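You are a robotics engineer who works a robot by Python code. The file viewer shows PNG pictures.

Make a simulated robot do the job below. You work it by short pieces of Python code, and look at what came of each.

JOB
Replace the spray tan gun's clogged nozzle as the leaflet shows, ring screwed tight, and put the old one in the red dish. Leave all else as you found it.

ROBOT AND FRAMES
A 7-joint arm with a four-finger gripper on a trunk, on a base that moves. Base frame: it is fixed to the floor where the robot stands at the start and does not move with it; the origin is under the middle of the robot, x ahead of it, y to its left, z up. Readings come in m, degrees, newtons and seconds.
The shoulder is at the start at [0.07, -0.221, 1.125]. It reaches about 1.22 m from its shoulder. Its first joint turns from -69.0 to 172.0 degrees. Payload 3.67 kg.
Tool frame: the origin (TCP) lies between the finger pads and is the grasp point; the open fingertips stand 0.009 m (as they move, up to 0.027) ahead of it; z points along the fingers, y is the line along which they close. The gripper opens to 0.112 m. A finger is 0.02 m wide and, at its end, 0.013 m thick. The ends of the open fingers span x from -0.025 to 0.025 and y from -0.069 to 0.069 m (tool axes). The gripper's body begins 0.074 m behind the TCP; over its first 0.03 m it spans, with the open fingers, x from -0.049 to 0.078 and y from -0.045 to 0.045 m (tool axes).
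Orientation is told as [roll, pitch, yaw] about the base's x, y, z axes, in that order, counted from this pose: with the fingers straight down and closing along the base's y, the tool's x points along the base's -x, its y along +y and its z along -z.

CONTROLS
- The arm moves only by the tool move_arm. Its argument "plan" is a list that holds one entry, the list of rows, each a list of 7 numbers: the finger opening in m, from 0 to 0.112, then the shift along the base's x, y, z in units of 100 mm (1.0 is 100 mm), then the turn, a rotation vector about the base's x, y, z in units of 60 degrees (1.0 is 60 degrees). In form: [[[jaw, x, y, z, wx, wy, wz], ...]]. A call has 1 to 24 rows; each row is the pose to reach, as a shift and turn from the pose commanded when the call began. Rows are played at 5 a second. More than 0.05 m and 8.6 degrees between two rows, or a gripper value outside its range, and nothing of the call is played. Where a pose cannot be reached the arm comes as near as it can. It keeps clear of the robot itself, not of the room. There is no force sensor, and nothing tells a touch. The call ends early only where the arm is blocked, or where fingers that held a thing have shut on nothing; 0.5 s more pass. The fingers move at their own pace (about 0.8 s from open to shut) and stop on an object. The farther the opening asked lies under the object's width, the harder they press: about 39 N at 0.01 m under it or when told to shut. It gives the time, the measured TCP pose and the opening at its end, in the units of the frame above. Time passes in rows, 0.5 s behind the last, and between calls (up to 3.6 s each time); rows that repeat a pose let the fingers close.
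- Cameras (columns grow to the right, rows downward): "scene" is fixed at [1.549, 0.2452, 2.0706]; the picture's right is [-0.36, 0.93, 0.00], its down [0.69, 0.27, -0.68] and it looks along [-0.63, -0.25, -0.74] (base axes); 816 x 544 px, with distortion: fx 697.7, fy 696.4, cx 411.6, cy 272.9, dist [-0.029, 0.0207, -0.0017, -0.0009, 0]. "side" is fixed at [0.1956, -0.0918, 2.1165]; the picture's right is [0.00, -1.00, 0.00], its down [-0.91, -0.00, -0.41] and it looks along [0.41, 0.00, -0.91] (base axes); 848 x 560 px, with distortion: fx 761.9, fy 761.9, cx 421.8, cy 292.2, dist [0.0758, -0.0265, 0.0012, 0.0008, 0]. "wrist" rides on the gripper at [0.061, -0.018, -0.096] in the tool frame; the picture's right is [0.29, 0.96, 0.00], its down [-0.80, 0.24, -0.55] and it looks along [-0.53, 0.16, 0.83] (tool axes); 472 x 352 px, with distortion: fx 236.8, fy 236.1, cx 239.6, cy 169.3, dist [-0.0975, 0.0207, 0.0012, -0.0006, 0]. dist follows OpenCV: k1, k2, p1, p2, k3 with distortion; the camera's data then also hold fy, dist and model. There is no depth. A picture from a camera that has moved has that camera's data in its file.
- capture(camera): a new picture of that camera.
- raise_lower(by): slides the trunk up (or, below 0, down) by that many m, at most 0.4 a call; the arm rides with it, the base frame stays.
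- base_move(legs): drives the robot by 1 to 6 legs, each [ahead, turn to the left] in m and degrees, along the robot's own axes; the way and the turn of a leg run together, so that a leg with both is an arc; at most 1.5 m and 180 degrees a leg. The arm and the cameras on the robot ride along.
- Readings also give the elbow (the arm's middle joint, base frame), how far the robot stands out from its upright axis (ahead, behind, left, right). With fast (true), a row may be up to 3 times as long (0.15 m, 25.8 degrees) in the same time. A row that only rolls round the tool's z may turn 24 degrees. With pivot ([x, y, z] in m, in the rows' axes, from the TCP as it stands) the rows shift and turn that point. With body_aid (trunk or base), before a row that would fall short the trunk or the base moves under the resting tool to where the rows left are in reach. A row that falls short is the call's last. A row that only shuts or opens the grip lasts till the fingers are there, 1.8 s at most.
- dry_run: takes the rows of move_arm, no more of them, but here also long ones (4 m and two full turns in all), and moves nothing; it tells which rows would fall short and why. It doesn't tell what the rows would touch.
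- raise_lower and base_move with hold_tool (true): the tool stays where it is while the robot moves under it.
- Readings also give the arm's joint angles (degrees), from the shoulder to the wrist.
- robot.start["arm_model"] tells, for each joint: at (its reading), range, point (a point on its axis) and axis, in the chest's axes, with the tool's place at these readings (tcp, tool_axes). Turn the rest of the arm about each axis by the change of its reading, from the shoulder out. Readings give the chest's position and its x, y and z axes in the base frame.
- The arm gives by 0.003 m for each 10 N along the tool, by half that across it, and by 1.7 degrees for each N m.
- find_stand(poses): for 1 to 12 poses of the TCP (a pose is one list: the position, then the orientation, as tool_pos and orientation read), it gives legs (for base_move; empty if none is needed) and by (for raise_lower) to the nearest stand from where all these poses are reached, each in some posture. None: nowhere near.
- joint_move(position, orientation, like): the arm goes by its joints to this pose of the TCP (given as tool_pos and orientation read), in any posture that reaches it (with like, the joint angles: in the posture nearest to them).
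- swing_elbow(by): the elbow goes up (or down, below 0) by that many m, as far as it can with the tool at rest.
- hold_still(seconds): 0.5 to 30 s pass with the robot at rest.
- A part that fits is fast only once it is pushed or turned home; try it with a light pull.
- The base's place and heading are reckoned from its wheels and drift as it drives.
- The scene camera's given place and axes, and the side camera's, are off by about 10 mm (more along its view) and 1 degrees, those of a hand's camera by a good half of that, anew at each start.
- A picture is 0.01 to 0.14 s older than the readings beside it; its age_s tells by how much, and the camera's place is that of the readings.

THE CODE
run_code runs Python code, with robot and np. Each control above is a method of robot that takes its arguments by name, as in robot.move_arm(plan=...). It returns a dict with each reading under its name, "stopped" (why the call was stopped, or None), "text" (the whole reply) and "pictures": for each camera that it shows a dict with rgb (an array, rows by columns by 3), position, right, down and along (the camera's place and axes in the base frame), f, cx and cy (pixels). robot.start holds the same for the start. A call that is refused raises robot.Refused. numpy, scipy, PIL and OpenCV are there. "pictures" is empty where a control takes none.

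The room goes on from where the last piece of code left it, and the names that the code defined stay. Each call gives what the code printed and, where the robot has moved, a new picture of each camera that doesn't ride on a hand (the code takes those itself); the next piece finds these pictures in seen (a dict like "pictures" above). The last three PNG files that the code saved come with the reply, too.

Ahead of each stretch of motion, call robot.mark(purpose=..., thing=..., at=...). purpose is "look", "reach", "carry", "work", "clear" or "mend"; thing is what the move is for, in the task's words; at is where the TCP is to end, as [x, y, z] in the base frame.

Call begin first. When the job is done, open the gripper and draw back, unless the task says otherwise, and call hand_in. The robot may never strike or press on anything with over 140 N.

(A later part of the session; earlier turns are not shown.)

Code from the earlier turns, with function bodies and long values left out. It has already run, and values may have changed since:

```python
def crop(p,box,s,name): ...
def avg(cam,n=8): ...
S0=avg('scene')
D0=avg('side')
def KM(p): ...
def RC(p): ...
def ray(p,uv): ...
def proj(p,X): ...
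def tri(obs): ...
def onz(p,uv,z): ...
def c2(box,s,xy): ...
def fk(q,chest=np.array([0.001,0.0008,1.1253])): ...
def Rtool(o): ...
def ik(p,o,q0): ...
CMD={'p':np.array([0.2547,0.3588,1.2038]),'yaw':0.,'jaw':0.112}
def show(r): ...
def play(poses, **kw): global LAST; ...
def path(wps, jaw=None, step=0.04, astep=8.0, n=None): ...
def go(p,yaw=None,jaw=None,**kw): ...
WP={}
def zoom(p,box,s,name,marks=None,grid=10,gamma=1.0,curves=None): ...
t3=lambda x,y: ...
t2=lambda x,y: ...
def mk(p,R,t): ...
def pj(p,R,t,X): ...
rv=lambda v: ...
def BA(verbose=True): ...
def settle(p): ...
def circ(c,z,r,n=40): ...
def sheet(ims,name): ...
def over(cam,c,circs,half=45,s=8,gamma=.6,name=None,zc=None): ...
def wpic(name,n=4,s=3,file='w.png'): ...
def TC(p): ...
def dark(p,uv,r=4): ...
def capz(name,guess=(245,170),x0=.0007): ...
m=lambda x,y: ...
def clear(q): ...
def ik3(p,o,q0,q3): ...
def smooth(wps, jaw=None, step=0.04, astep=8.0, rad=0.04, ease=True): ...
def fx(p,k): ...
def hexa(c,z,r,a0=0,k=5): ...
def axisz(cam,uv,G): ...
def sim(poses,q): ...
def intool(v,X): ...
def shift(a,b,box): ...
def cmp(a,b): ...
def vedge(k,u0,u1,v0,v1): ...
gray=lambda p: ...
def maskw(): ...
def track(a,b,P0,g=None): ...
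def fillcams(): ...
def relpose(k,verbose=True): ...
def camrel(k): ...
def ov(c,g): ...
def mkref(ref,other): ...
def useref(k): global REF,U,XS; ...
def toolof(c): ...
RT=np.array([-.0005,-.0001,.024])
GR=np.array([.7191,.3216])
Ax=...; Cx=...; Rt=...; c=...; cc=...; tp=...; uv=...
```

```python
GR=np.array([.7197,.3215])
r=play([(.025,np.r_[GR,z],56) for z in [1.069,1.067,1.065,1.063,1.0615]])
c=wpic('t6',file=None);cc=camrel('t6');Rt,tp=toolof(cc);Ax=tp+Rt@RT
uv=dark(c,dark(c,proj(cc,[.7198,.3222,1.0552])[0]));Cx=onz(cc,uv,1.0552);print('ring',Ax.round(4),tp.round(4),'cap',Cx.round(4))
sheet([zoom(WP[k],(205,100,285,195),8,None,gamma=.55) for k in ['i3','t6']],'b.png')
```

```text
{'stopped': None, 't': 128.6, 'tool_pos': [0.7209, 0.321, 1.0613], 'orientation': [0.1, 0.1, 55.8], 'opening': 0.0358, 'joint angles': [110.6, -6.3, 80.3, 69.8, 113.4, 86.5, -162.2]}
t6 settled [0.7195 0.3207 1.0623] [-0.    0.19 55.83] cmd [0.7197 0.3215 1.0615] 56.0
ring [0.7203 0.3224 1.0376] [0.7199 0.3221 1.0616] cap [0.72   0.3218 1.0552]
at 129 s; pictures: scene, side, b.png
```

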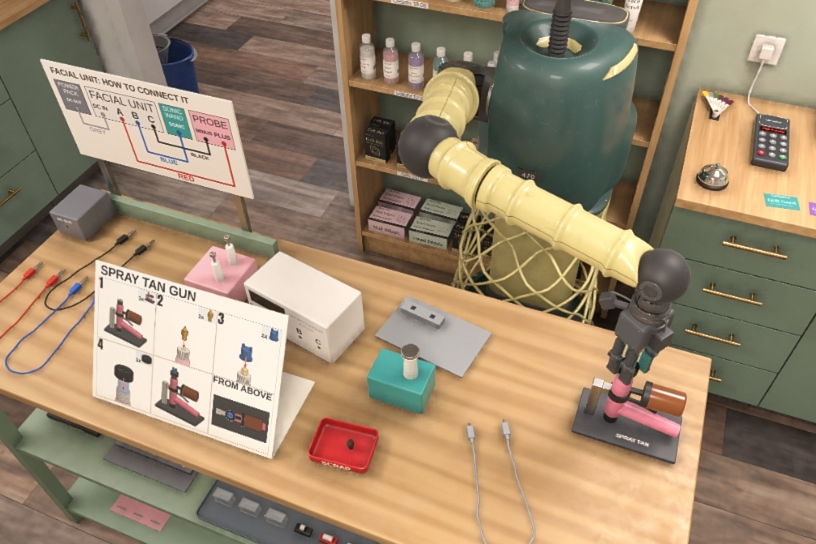

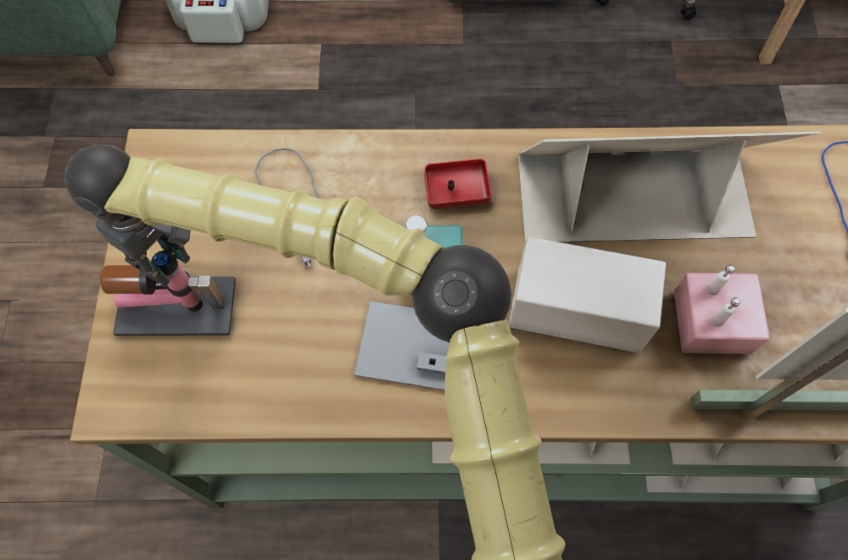

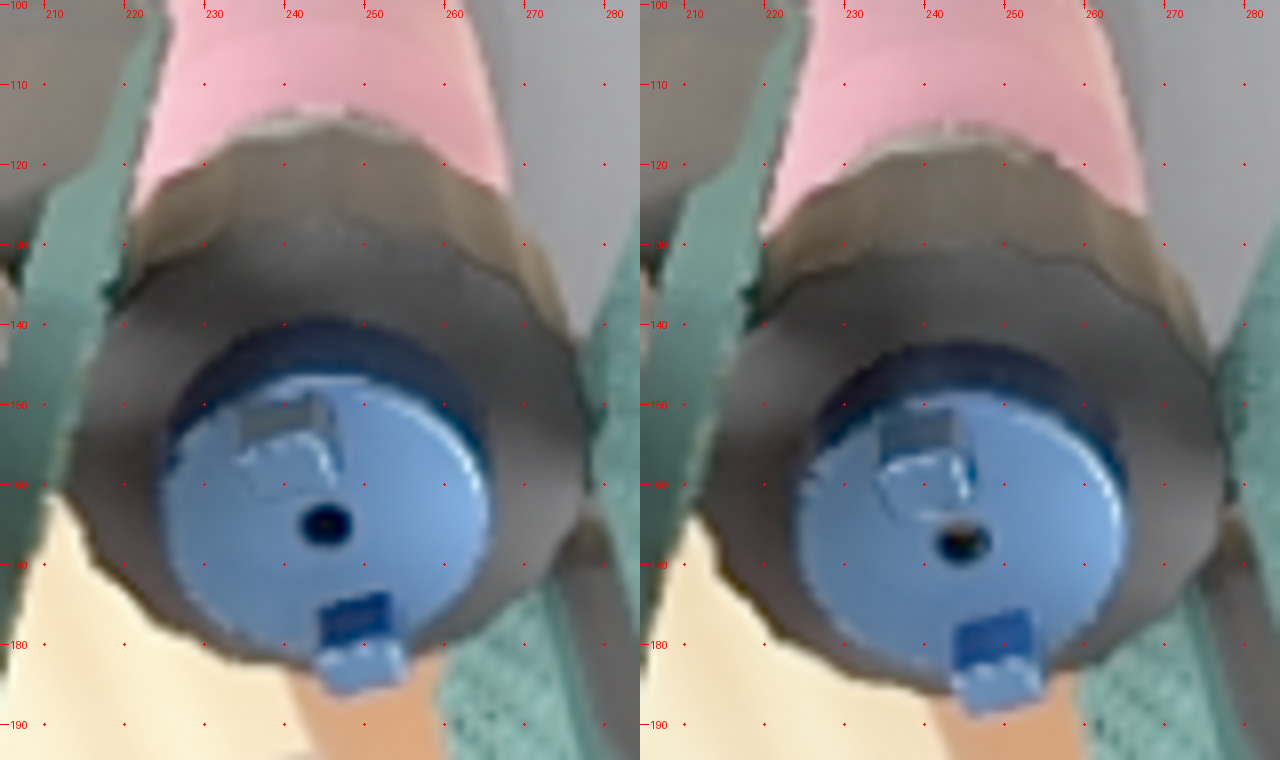

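```python
robot.mark(purpose='work',thing='ring (screw on)',at=[*GR,1.058])
GR=np.array([.7198,.3217])
ps=[(.025,np.r_[GR,1.060],50)]+[(.025,np.r_[GR,1.060-.002*(50-y)/360],y) for y in np.linspace(50,-100,11)[1:]]
r=play(ps)
c=wpic('u1',file='a.png')
sheet([zoom(WP[k],(205,100,285,195),6,None,gamma=.55) for k in ['h2','i2','u1']],'b.png')
```

```text
{'stopped': None, 't': 131.1, 'tool_pos': [0.719, 0.3217, 1.0618], 'orientation': [-0.1, 0.2, -100.2], 'opening': 0.0358, 'joint angles': [123.6, -10.6, 61.3, 70.1, 135.0, 73.8, -14.6]}
u1 settled [0.7199 0.321  1.0619] [-7.0000e-02  2.6000e-01 -1.0021e+02] cmd [0.7198 0.3217 1.0592] -100.0
at 131 s; pictures: scene, side, a.png, b.png
```

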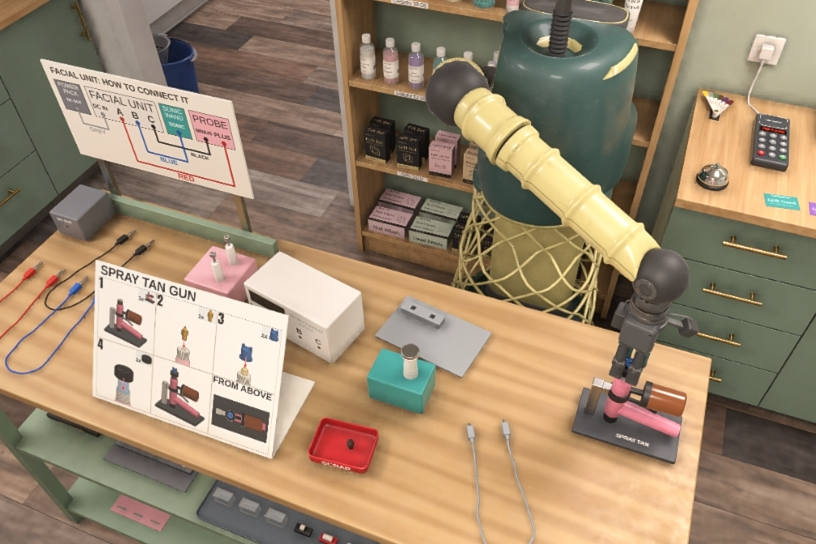

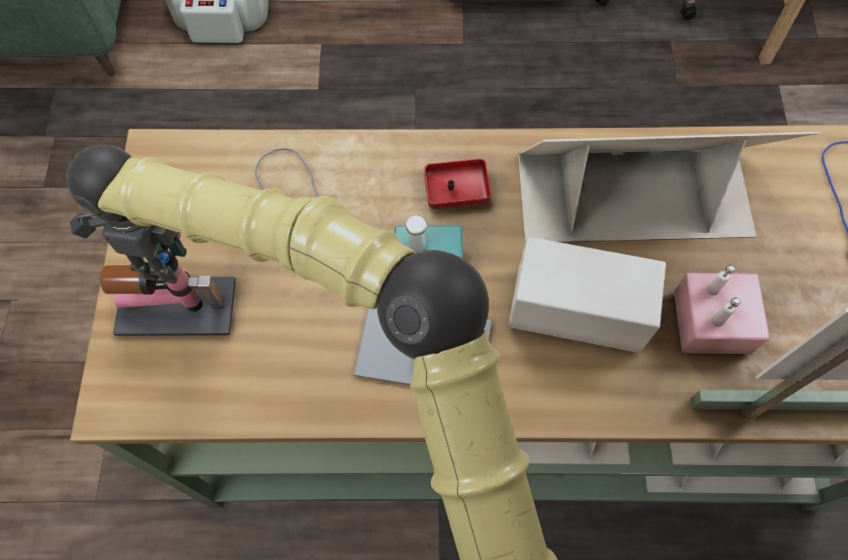

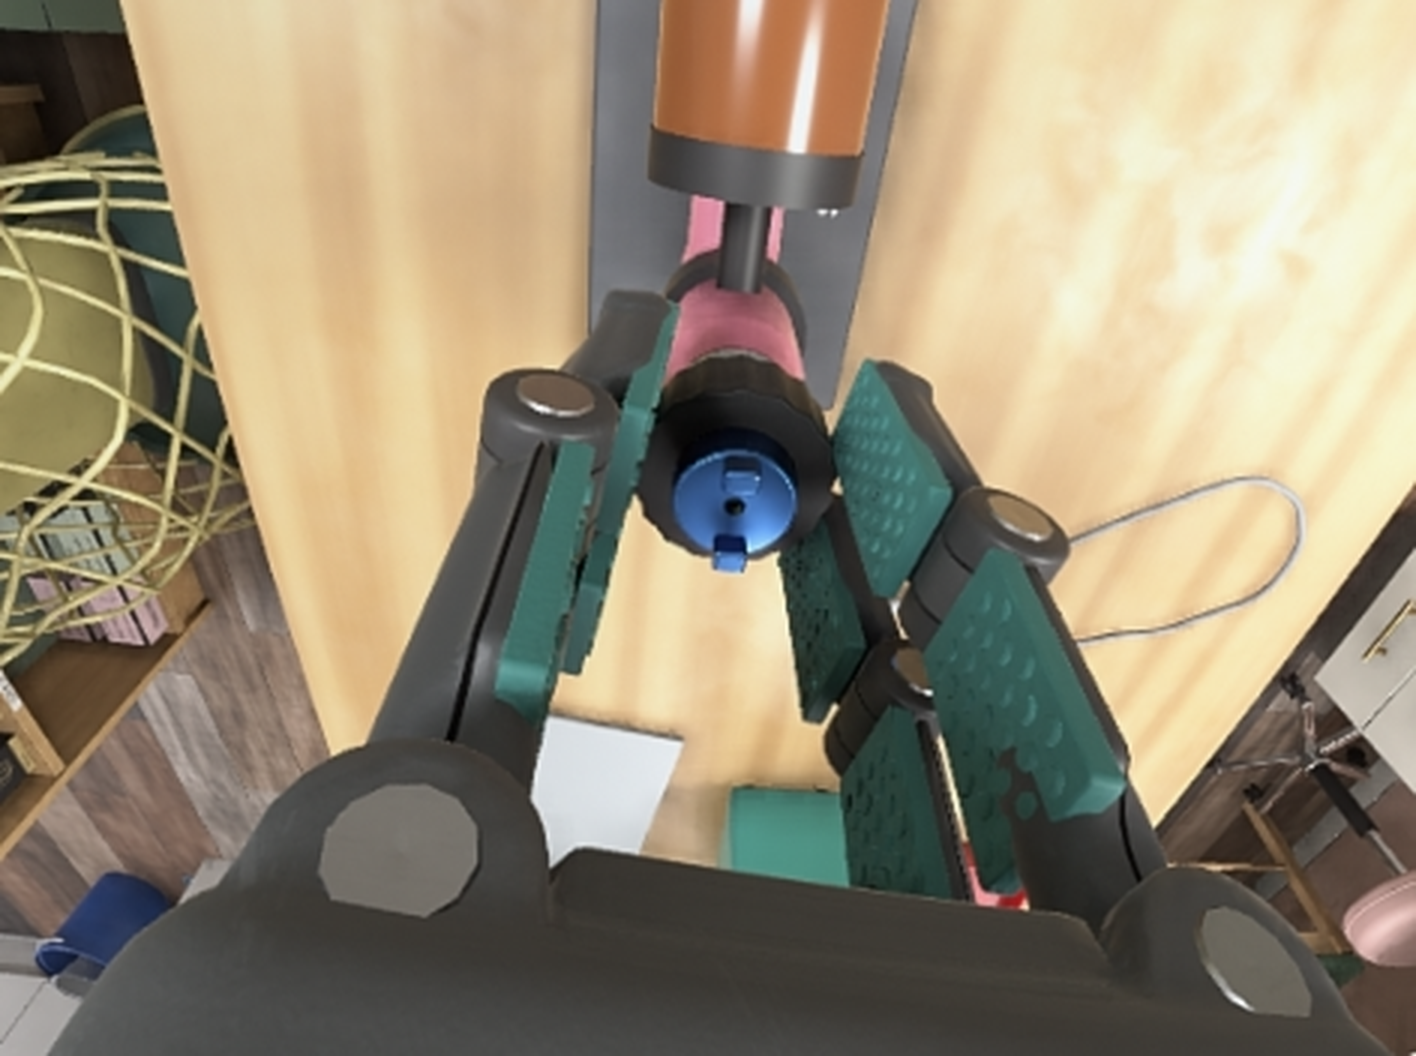

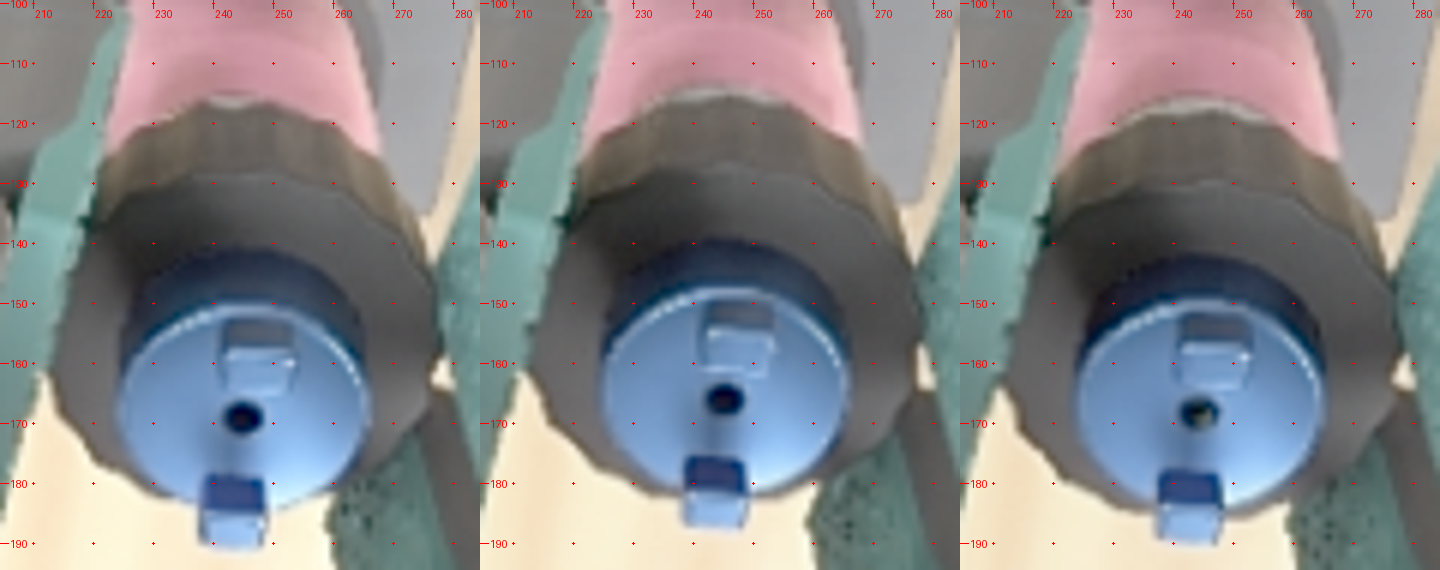

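```python
r=go([*GR,1.0583],-272,astep=16)
c=wpic('u2',file=None)
sheet([zoom(WP[k],(220,105,270,195),5.7,None,gamma=.55) for k in ['g1','h1','i1','j1','u2']],'b.png')
def band(k):
    a=WP[k]['rgb'].astype(float)[:,241:247].mean(1);b=a[:,2]-a[:,0]
    return b[136:156].round(0)
for k in ['g1','h1','i1','j1','u2']:print(k,band(k))
```

```text
{'stopped': None, 't': 133.7, 'tool_pos': [0.7196, 0.3216, 1.0601], 'orientation': [0.1, -0.2, 87.9], 'opening': 0.0358, 'joint angles': [126.5, -12.4, 56.8, 70.2, 140.5, 71.4, 154.7]}
u2 settled [0.72   0.3209 1.0591] [-3.000e-02 -1.000e-01  8.782e+01] cmd [0.7198 0.3217 1.0583] -272.0
g1 [ 1.  1.  1.  3.  8. 14. 18. 20. 21. 22. 22. 24. 25. 27. 29. 32. 45. 66.
 84. 92.]
h1 [ 1.  0.  1.  3.  6. 12. 17. 19. 19. 20. 22. 23. 25. 29. 40. 61. 81. 89.
 89. 87.]
i1 [ 1.  1.  3.  7. 12. 17. 19. 20. 22. 24. 27. 35. 51. 71. 80. 82. 80. 77.
 75. 77.]
j1 [ 0.  1.  1.  0.  1.  5. 11. 17. 20. 21. 22. 24. 34. 54. 74. 83. 84. 84.
 83. 86.]
u2 [ 0.  0.  0.  1.  2.  3.  8. 14. 18. 20. 22. 23. 25. 29. 39. 57. 75. 85.
 90. 93.]
at 134 s; pictures: scene, side, b.png
```

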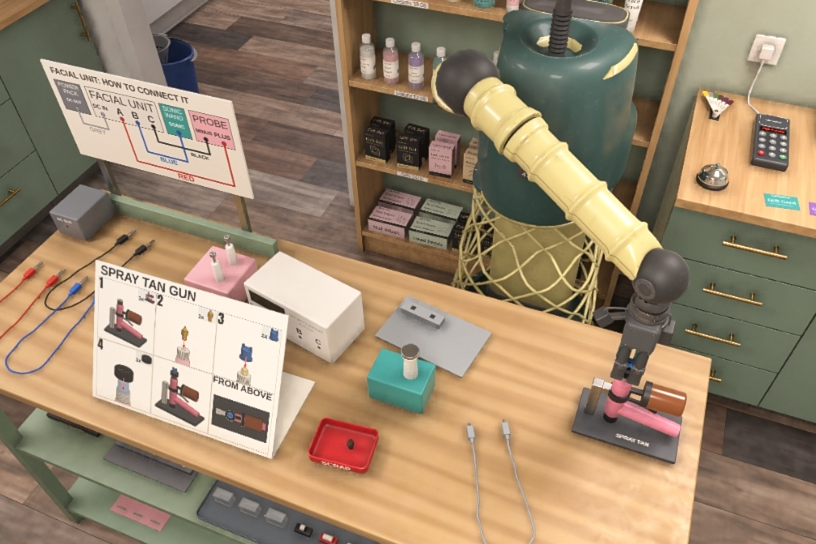

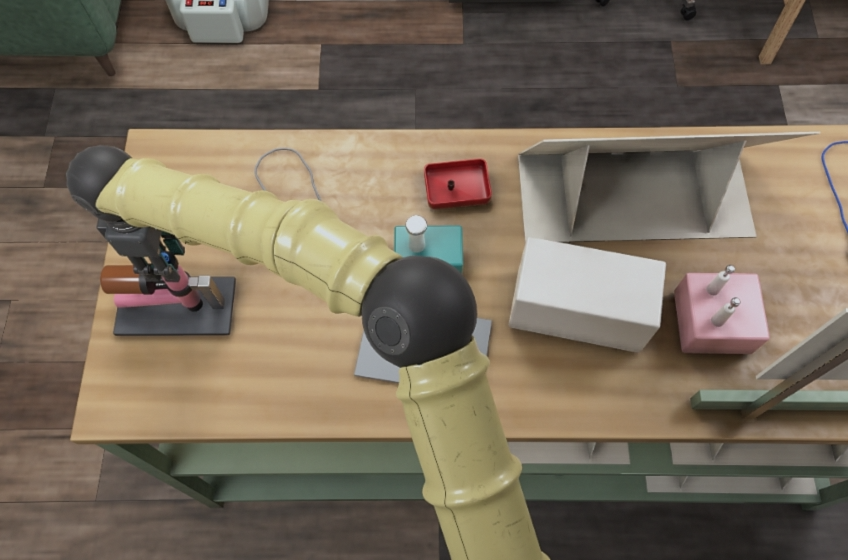

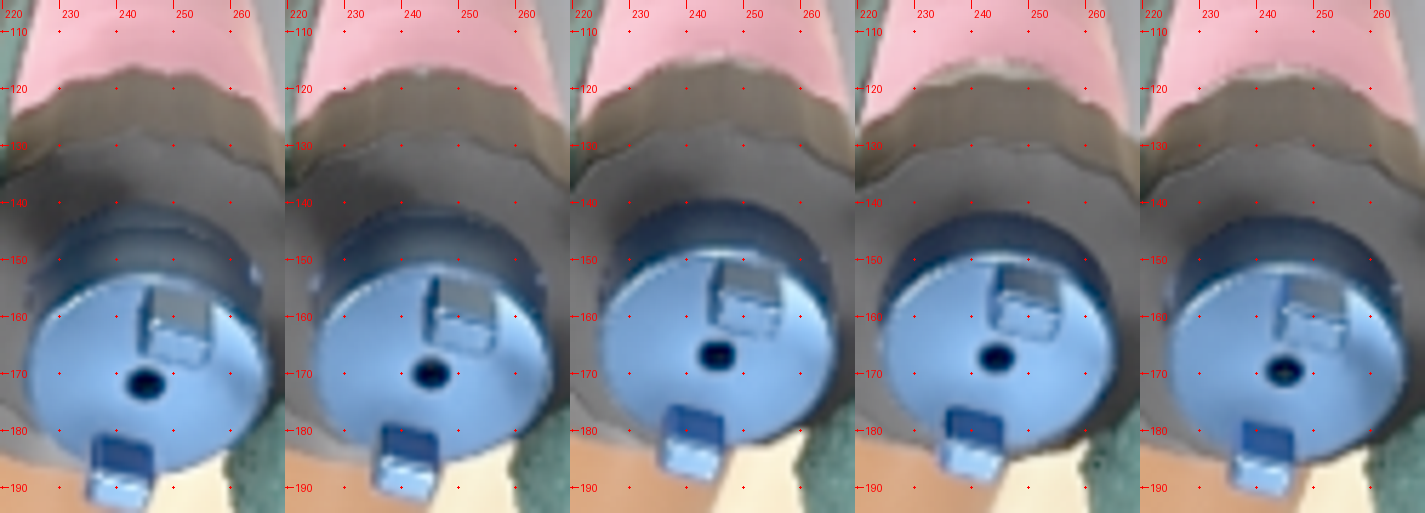

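```python
def bw(k):
    a=WP[k]['rgb'].astype(float)[:,241:247].mean(1);b=(a[:,2]-a[:,0])[136:158]
    f=lambda t:(lambda i:136+i-1+(t-b[i-1])/(b[i]-b[i-1]))(int(np.argmax(b>=t)))
    return round(f(10),2),round(f(55),2),round(f(55)-f(10),2)
def windback(z,y):
    robot.mark(purpose='work',thing='ring (wind back and grip again to screw on)',at=[*GR,z])
    p=np.r_[GR,z];CMD['jaw']=.052
    return play([(.052,CMD['p'].copy(),CMD['yaw'])]+path([(p,y)],astep=22)+[(.052,p,y),(.025,p,y)])
r=windback(1.0600,56)
robot.mark(purpose='work',thing='ring (screw on)',at=[*GR,1.058])
r=go([*GR,1.0579],-272,astep=17)
c=wpic('u3',file=None)
for k in ['g1','h1','i1','j1','u2','u3']:print(k,bw(k))
sheet([zoom(WP[k],(220,105,270,195),7,None,gamma=.55) for k in ['g1','h1','u2','u3']],'b.png')
```

```text
{'stopped': None, 't': 138.1, 'tool_pos': [0.7197, 0.3218, 1.0606], 'orientation': [0.0, 0.0, 55.8], 'opening': 0.0358, 'joint angles': [102.7, -5.6, 91.2, 70.1, 101.9, 94.1, -159.6]}
{'stopped': None, 't': 142.5, 'tool_pos': [0.7198, 0.3219, 1.059], 'orientation': [0.1, -0.2, 87.9], 'opening': 0.0358, 'joint angles': [125.7, -12.0, 57.9, 70.0, 139.2, 72.0, 155.4]}
u3 settled [0.7197 0.3205 1.0586] [ 1.000e-02 -2.300e-01  8.778e+01] cmd [0.7198 0.3217 1.0579] -272.0
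g1 (np.float64(140.36), np.float64(152.48), np.float64(12.12))
h1 (np.float64(140.67), np.float64(150.7), np.float64(10.04))
i1 (np.float64(139.58), np.float64(148.18), np.float64(8.6))
j1 (np.float64(141.83), np.float64(149.04), np.float64(7.21))
u2 (np.float64(142.39), np.float64(150.87), np.float64(8.48))
u3 (np.float64(141.74), np.float64(151.82), np.float64(10.08))
at 143 s; pictures: scene, side, b.png
```

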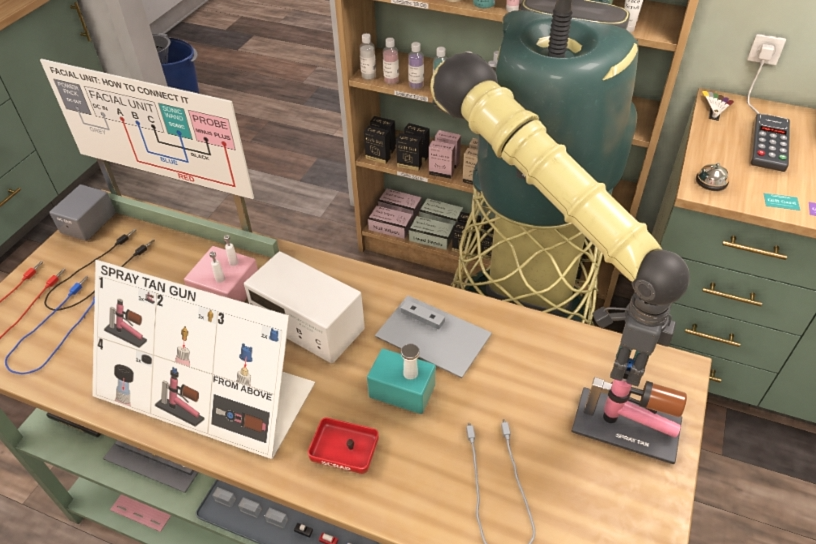

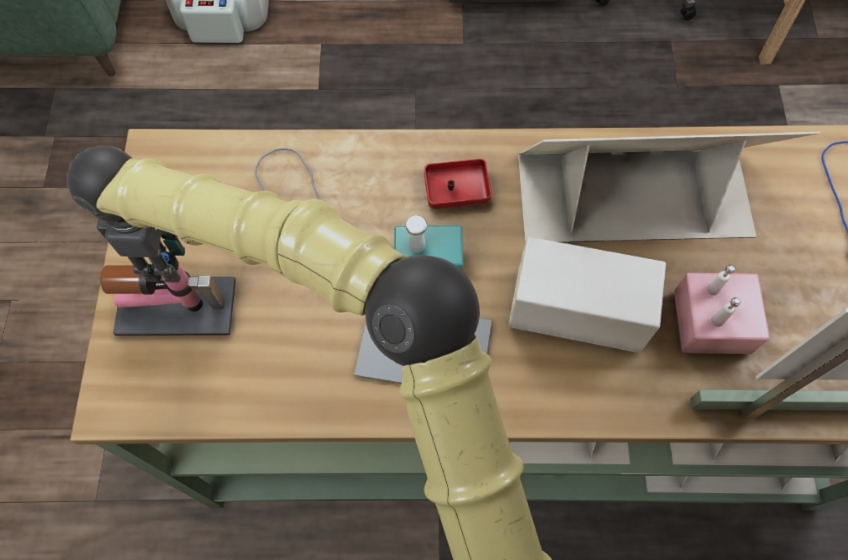

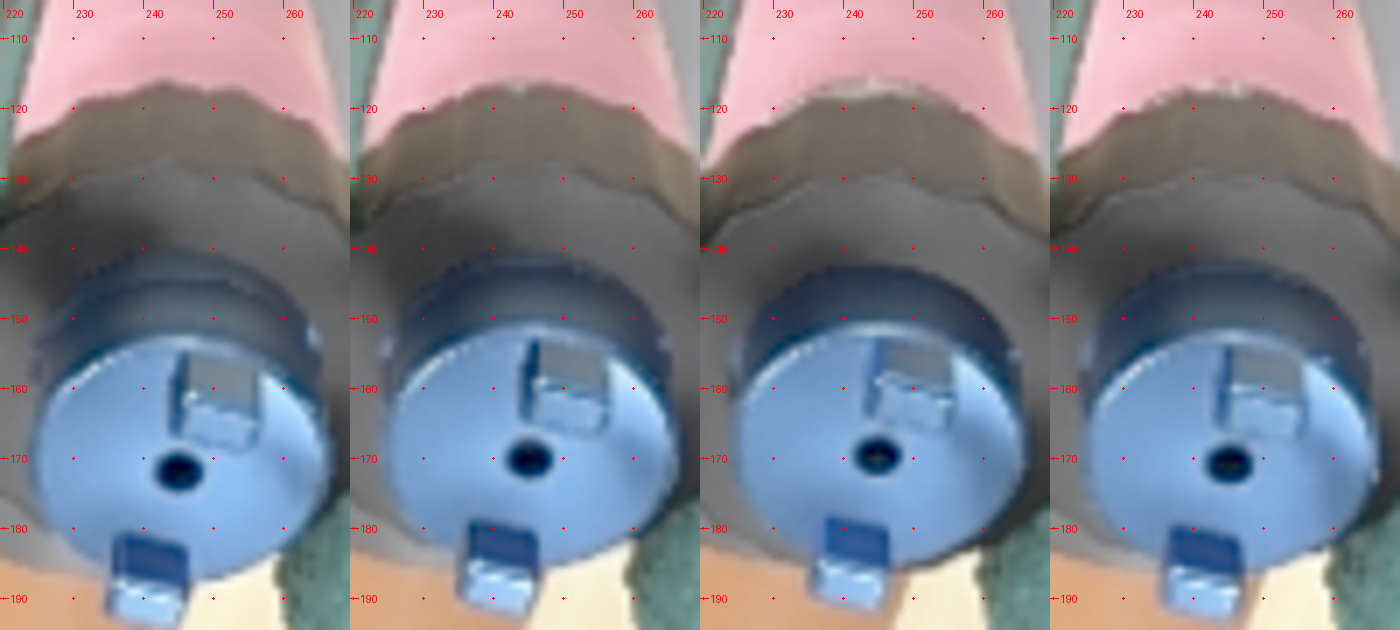

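```python
from scipy.ndimage import map_coordinates
def phase(k,N=18):
    T=TC(WP[k]);I=WP[k]['rgb'][...,0].astype(float);A=np.radians(np.arange(-52,30,1.));rs=np.arange(.0155,.0215,.0001);R=[]
    for a in A:
        uv=proj(T,np.c_[rs*np.cos(a),rs*np.sin(a),np.full(len(rs),.031)]);v=map_coordinates(I,[uv[:,1],uv[:,0]],order=1);lo=v[:8].mean();hi=v[-8:].mean()
        R.append(rs[-1]-np.clip((v-lo)/(hi-lo),0,1).sum()*.0001)
    M=np.c_[np.ones(len(A)),A,A*A,np.cos(N*A),np.sin(N*A)];x=np.linalg.lstsq(M,np.array(R),rcond=None)[0]
    return round(float(np.degrees(np.arctan2(x[4],x[3]))/N),1),round(float(np.hypot(x[3],x[4])*1000),2)
for N in [16,18,20]:print(N,[phase(k,N) for k in ['g1','g2','g3','g4']])
r=windback(1.0585,56);c=wpic('v0',file=None)
robot.mark(purpose='work',thing='ring (screw on)',at=[*GR,1.057])
r=go([*GR,1.0568],-210,astep=17)
c=wpic('v1',file=None);print(phase('v0'),phase('v1'),bw('g2'),bw('v1'))
sheet([zoom(WP[k],(205,105,285,195),6,None,gamma=.55) for k in ['v0','v1','g2']],'b.png')
```

```text
16 [(0.2, 0.15), (1.4, 0.19), (1.3, 0.12), (-0.2, 0.06)]
18 [(-0.9, 0.29), (-0.4, 0.27), (0.7, 0.19), (-0.5, 0.2)]
20 [(-1.7, 0.25), (-1.8, 0.21), (0.3, 0.09), (-0.5, 0.17)]
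{'stopped': None, 't': 146.9, 'tool_pos': [0.7195, 0.3215, 1.0594], 'orientation': [0.0, 0.1, 55.9], 'opening': 0.0358, 'joint angles': [102.5, -5.6, 91.5, 70.1, 101.8, 94.3, -159.6]}
v0 settled [0.7196 0.3205 1.0604] [ 1.000e-01 -2.000e-02  5.585e+01] cmd [0.7198 0.3217 1.0585] 56.0
{'stopped': None, 't': 150.6, 'tool_pos': [0.7211, 0.3203, 1.0578], 'orientation': [0.1, 0.1, 149.9], 'opening': 0.0358, 'joint angles': [118.8, -8.6, 68.1, 70.1, 126.5, 78.1, 99.1]}
v1 settled [0.7206 0.3206 1.0589] [3.0000e-02 1.3000e-01 1.5001e+02] cmd [0.7198 0.3217 1.0568] -210.0
(2.0, 0.07) (2.0, 0.19) (np.float64(139.42), np.float64(151.2), np.float64(11.78)) (np.float64(141.0), np.float64(152.46), np.float64(11.46))
at 151 s; pictures: scene, side, b.png
```

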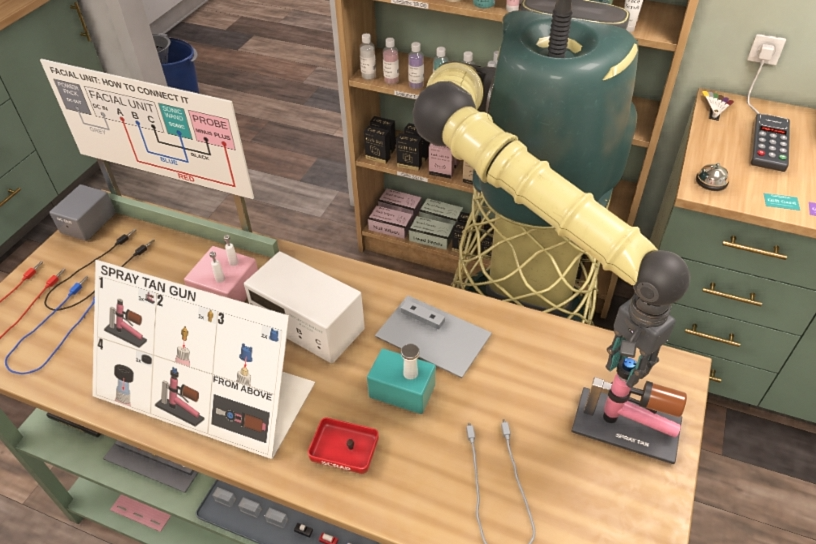

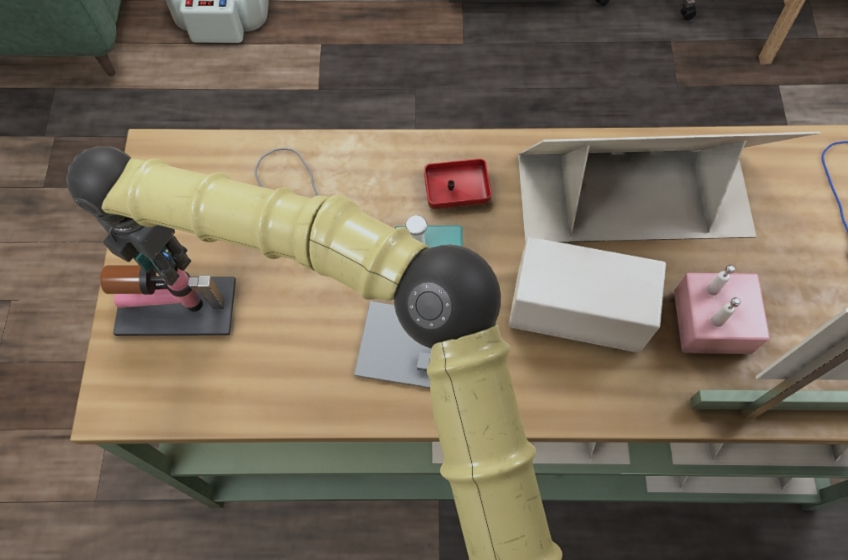

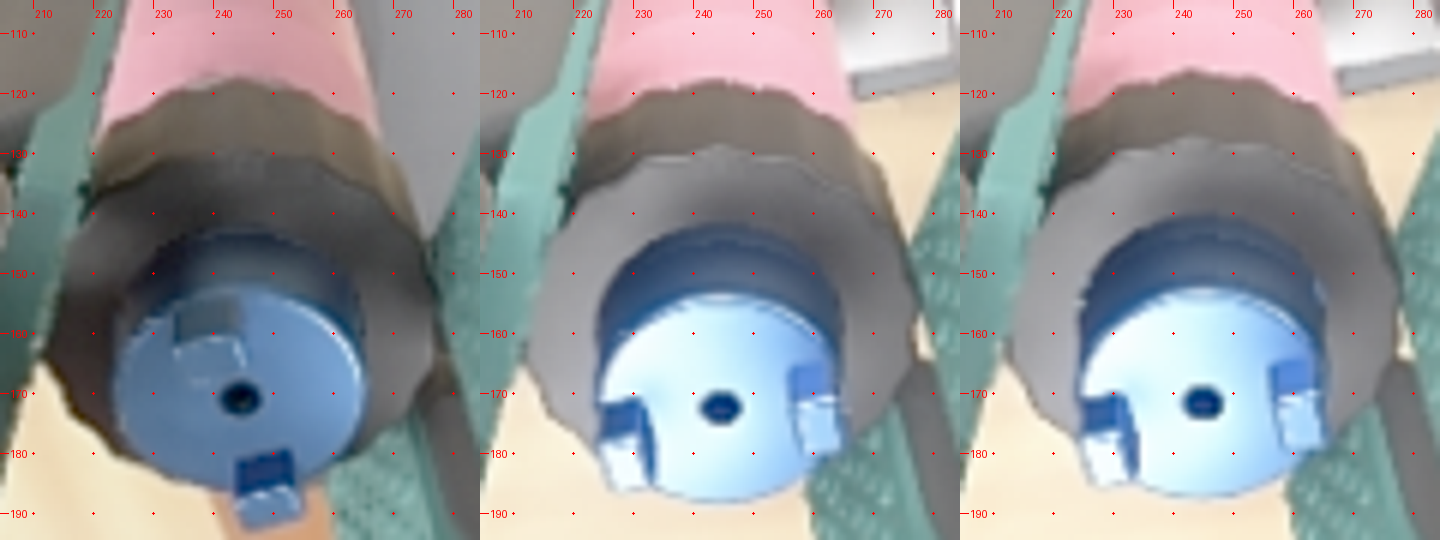

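```python
r=go([*GR,1.0565],-275,astep=10)
c=wpic('v2',file=None);print(phase('v2'),bw('g1'),bw('v2'))
sheet([zoom(WP[k],(205,105,285,195),6,None,gamma=.55) for k in ['v1','v2','g1']],'b.png')
```

```text
{'stopped': None, 't': 152.4, 'tool_pos': [0.7208, 0.3201, 1.0575], 'orientation': [0.2, 0.1, 84.9], 'opening': 0.0358, 'joint angles': [125.0, -11.7, 58.7, 69.9, 138.1, 72.8, 158.8]}
v2 settled [0.7193 0.3206 1.0583] [ 0.19  0.19 84.95] cmd [0.7198 0.3217 1.0565] -275.0
(2.0, 0.21) (np.float64(140.36), np.float64(152.48), np.float64(12.12)) (np.float64(141.97), np.float64(153.5), np.float64(11.53))
at 152 s; pictures: scene, side, b.png
```

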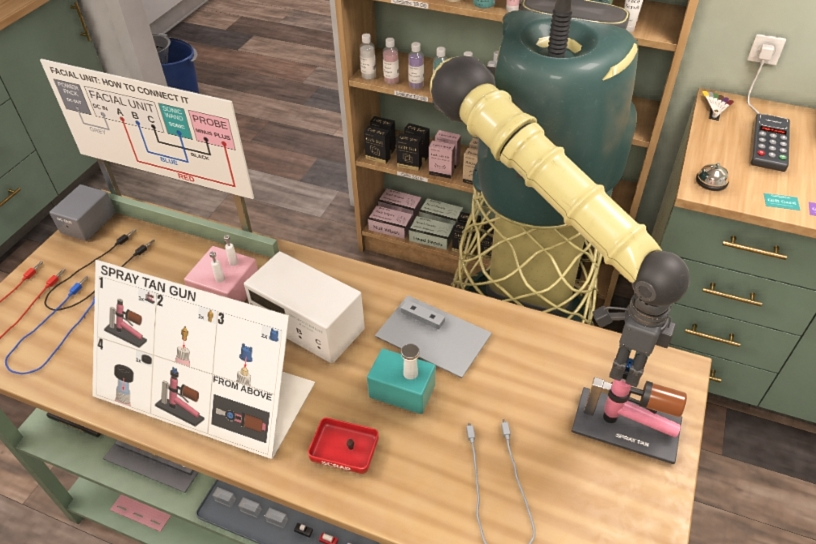

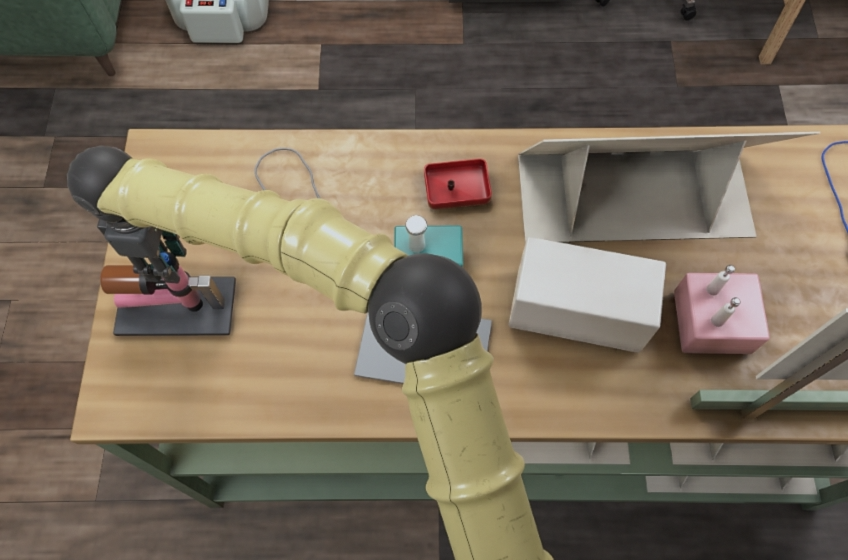

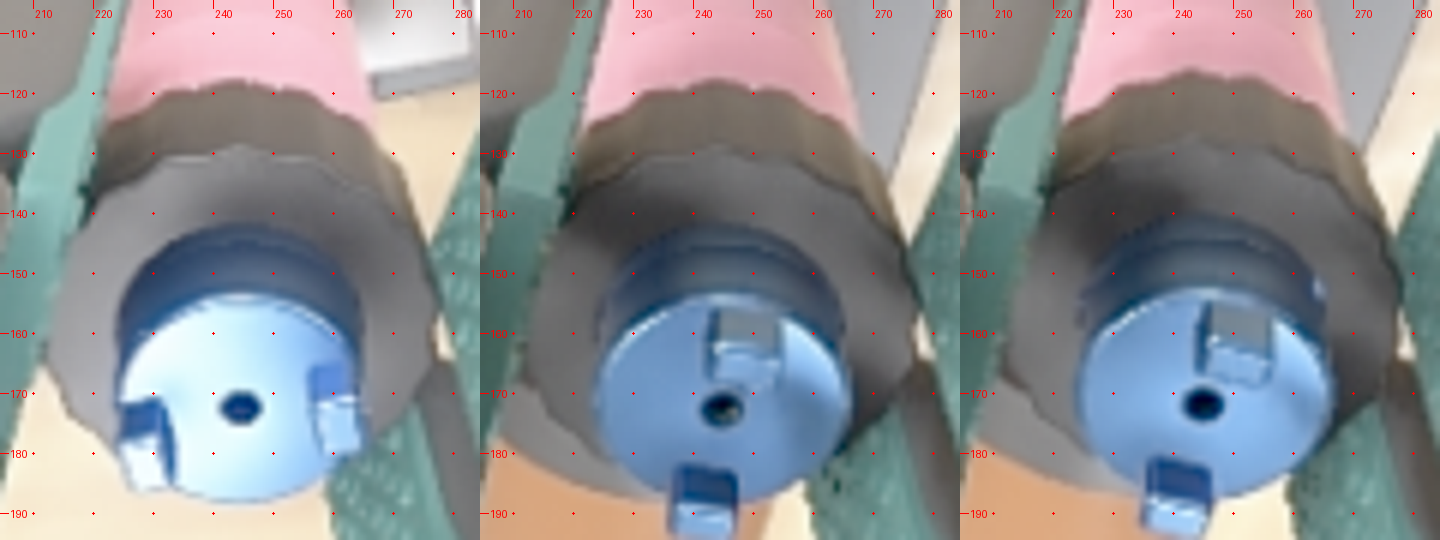

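```python
r=windback(1.0565,-95);c=wpic('w1',file=None);ph0=phase('w1');print(ph0)
robot.mark(purpose='work',thing='ring (screw tight)',at=[*GR,1.056])
lag=lambda r:round((r['orientation'][2]-CMD['yaw']+180)%360-180,2)
r=go([*GR,1.0561],-170,astep=10);c=wpic('w2',file=None);ph0=phase('w2');print('lag',lag(r),ph0)
i=3
while lag(r)<.45 and not r['stopped'] and CMD['yaw']>-215:
    r=go([*GR,CMD['p'][2]-.00005],CMD['yaw']-9,astep=4.5);c=wpic(f'w{i}',file=None);ph=phase(f'w{i}');print('lag',lag(r),ph);i+=1
    if abs(ph[0]-ph0[0])>2.5:break
sheet([zoom(WP[k],(205,105,285,195),6,None,gamma=.55) for k in ['w1','w2',f'w{i-1}']],'b.png')
```

```text
{'stopped': None, 't': 155.8, 'tool_pos': [0.7195, 0.3214, 1.0587], 'orientation': [-0.2, 0.2, -95.0], 'opening': 0.035, 'joint angles': [109.4, -6.0, 81.4, 70.1, 111.9, 86.9, -10.9]}
w1 settled [0.72   0.3219 1.0572] [-1.700e-01  7.000e-02 -9.487e+01] cmd [0.7198 0.3217 1.0565] -95.0
(0.4, 0.1)
{'stopped': None, 't': 157.8, 'tool_pos': [0.7196, 0.3213, 1.0583], 'orientation': [0.2, 0.0, -170.1], 'opening': 0.035, 'joint angles': [114.8, -7.3, 73.7, 70.1, 120.0, 81.7, 61.7]}
w2 settled [0.7194 0.3204 1.0551] [ 2.700e-01  5.000e-02 -1.701e+02] cmd [0.7198 0.3217 1.0561] -170.0
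lag -0.1 (2.7, 0.23)
{'stopped': None, 't': 158.5, 'tool_pos': [0.7196, 0.3213, 1.0583], 'orientation': [0.2, 0.1, -178.7], 'opening': 0.035, 'joint angles': [115.6, -7.5, 72.6, 70.1, 121.1, 81.1, 69.8]}
w3 settled [0.7207 0.3209 1.0563] [ 2.5000e-01  1.1000e-01 -1.7866e+02] cmd [0.7198 0.3217 1.056 ] -179.0
lag 0.3 (2.7, 0.23)
{'stopped': None, 't': 159.1, 'tool_pos': [0.7196, 0.3213, 1.0582], 'orientation': [0.3, 0.1, 172.7], 'opening': 0.035, 'joint angles': [116.2, -7.8, 71.6, 70.0, 122.3, 80.5, 78.1]}
w4 settled [0.72   0.3209 1.056 ] [2.4000e-01 8.0000e-02 1.7267e+02] cmd [0.7198 0.3217 1.056 ] -188.0
lag 0.7 (2.7, 0.24)
at 159 s; pictures: scene, side, b.png
```

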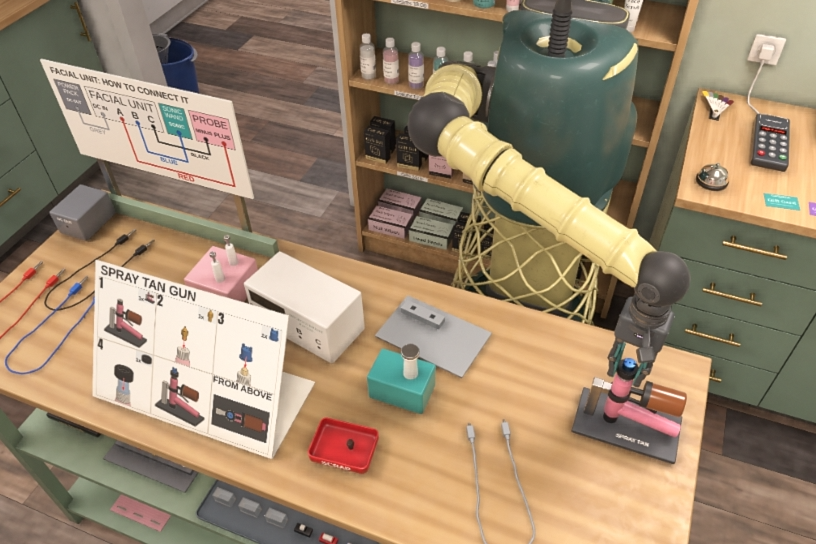

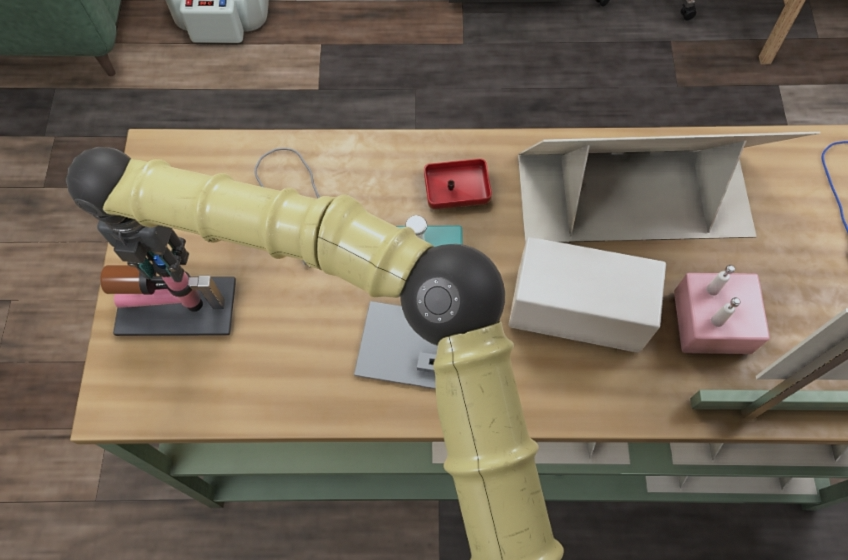

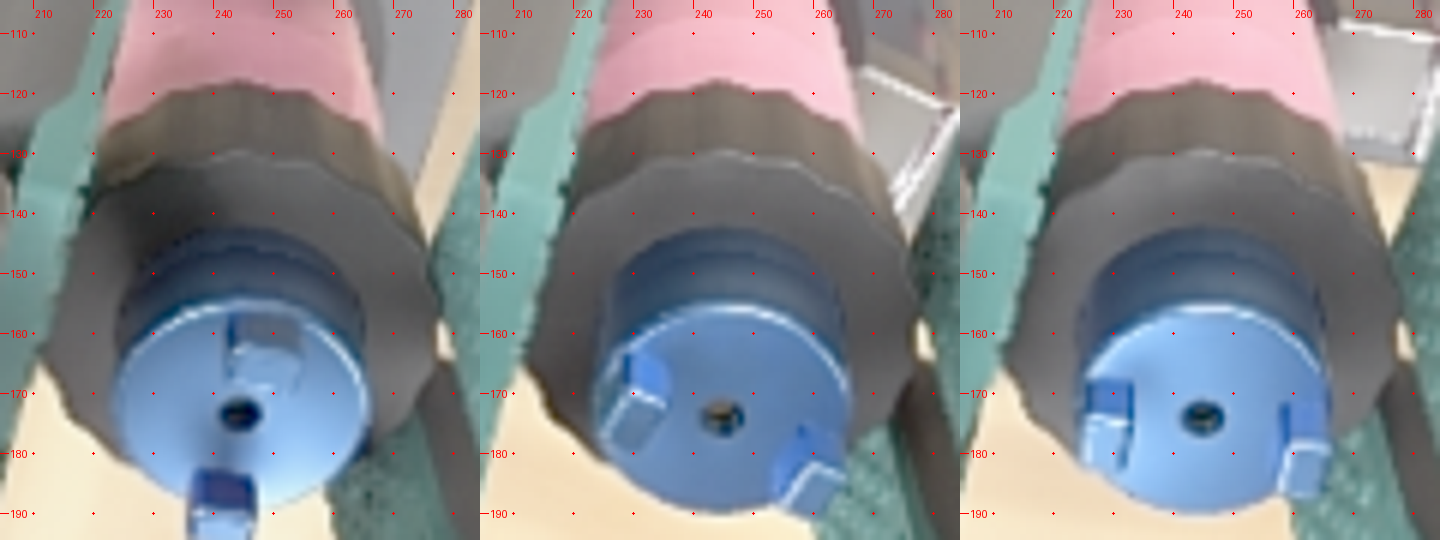

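```python
r=go(CMD['p'],CMD['yaw']-3,n=2);c=wpic('w5',file=None);print('lag',lag(r),phase('w5'))
Sx=avg('scene',4);Dx=avg('side',4)
print('stand',shift(S0,Sx,(655,440,690,468)),shift(S0,Sx,(565,415,590,440)),shift(D0,Dx,(105,320,130,342)),shift(D0,Dx,(218,320,240,342)))
```

```text
{'stopped': None, 't': 159.8, 'tool_pos': [0.7196, 0.3213, 1.0582], 'orientation': [0.4, 0.1, 169.5], 'opening': 0.035, 'joint angles': [116.5, -7.9, 71.2, 70.0, 122.7, 80.3, 80.9]}
w5 settled [0.7199 0.3211 1.0555] [3.3000e-01 7.0000e-02 1.6954e+02] cmd [0.7198 0.3217 1.056 ] -191.0
lag 0.5 (2.6, 0.25)
stand [-0.29 -0.19  1.  ] [-0.24 -0.15  1.  ] [0.3  0.06 1.  ] [ 0.45 -0.04  1.  ]
at 160 s; pictures: scene, side
```

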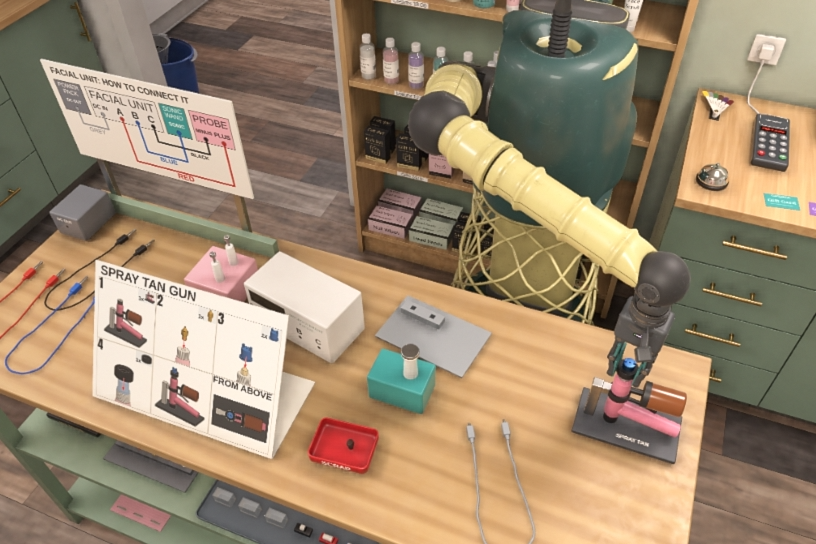

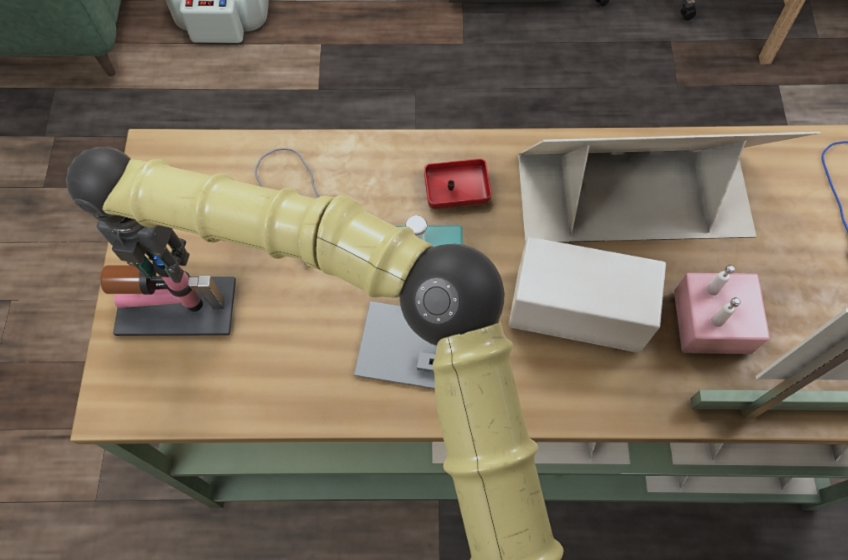

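```python
i=6
for _ in range(4):
    r=go(CMD['p'],CMD['yaw']-5,n=2);c=wpic(f'w{i}',file=None);ph=phase(f'w{i}');i+=1
    Dx=avg('side',2);sh=shift(D0,Dx,(105,320,130,342));print('lag',lag(r),ph,sh)
    if lag(r)>1.2 or r['stopped'] or abs(ph[0]-2.7)>1.5 or abs(sh[1])>1:break
sheet([zoom(WP[k],(205,105,285,195),6,None,gamma=.55) for k in ['w4',f'w{i-1}']],'b.png')
```

```text
{'stopped': None, 't': 161.0, 'tool_pos': [0.7195, 0.3213, 1.0582], 'orientation': [0.1, -0.1, 164.9], 'opening': 0.035, 'joint angles': [116.8, -7.9, 70.7, 70.0, 123.5, 79.8, 85.2]}
w6 settled [0.72   0.3208 1.0558] [ 7.0000e-02 -1.4000e-01  1.6498e+02] cmd [0.7198 0.3217 1.056 ] -196.0
lag 0.9 (-1.4, 0.24) [0.3  0.05 1.  ]
at 161 s; pictures: scene, side, b.png
```

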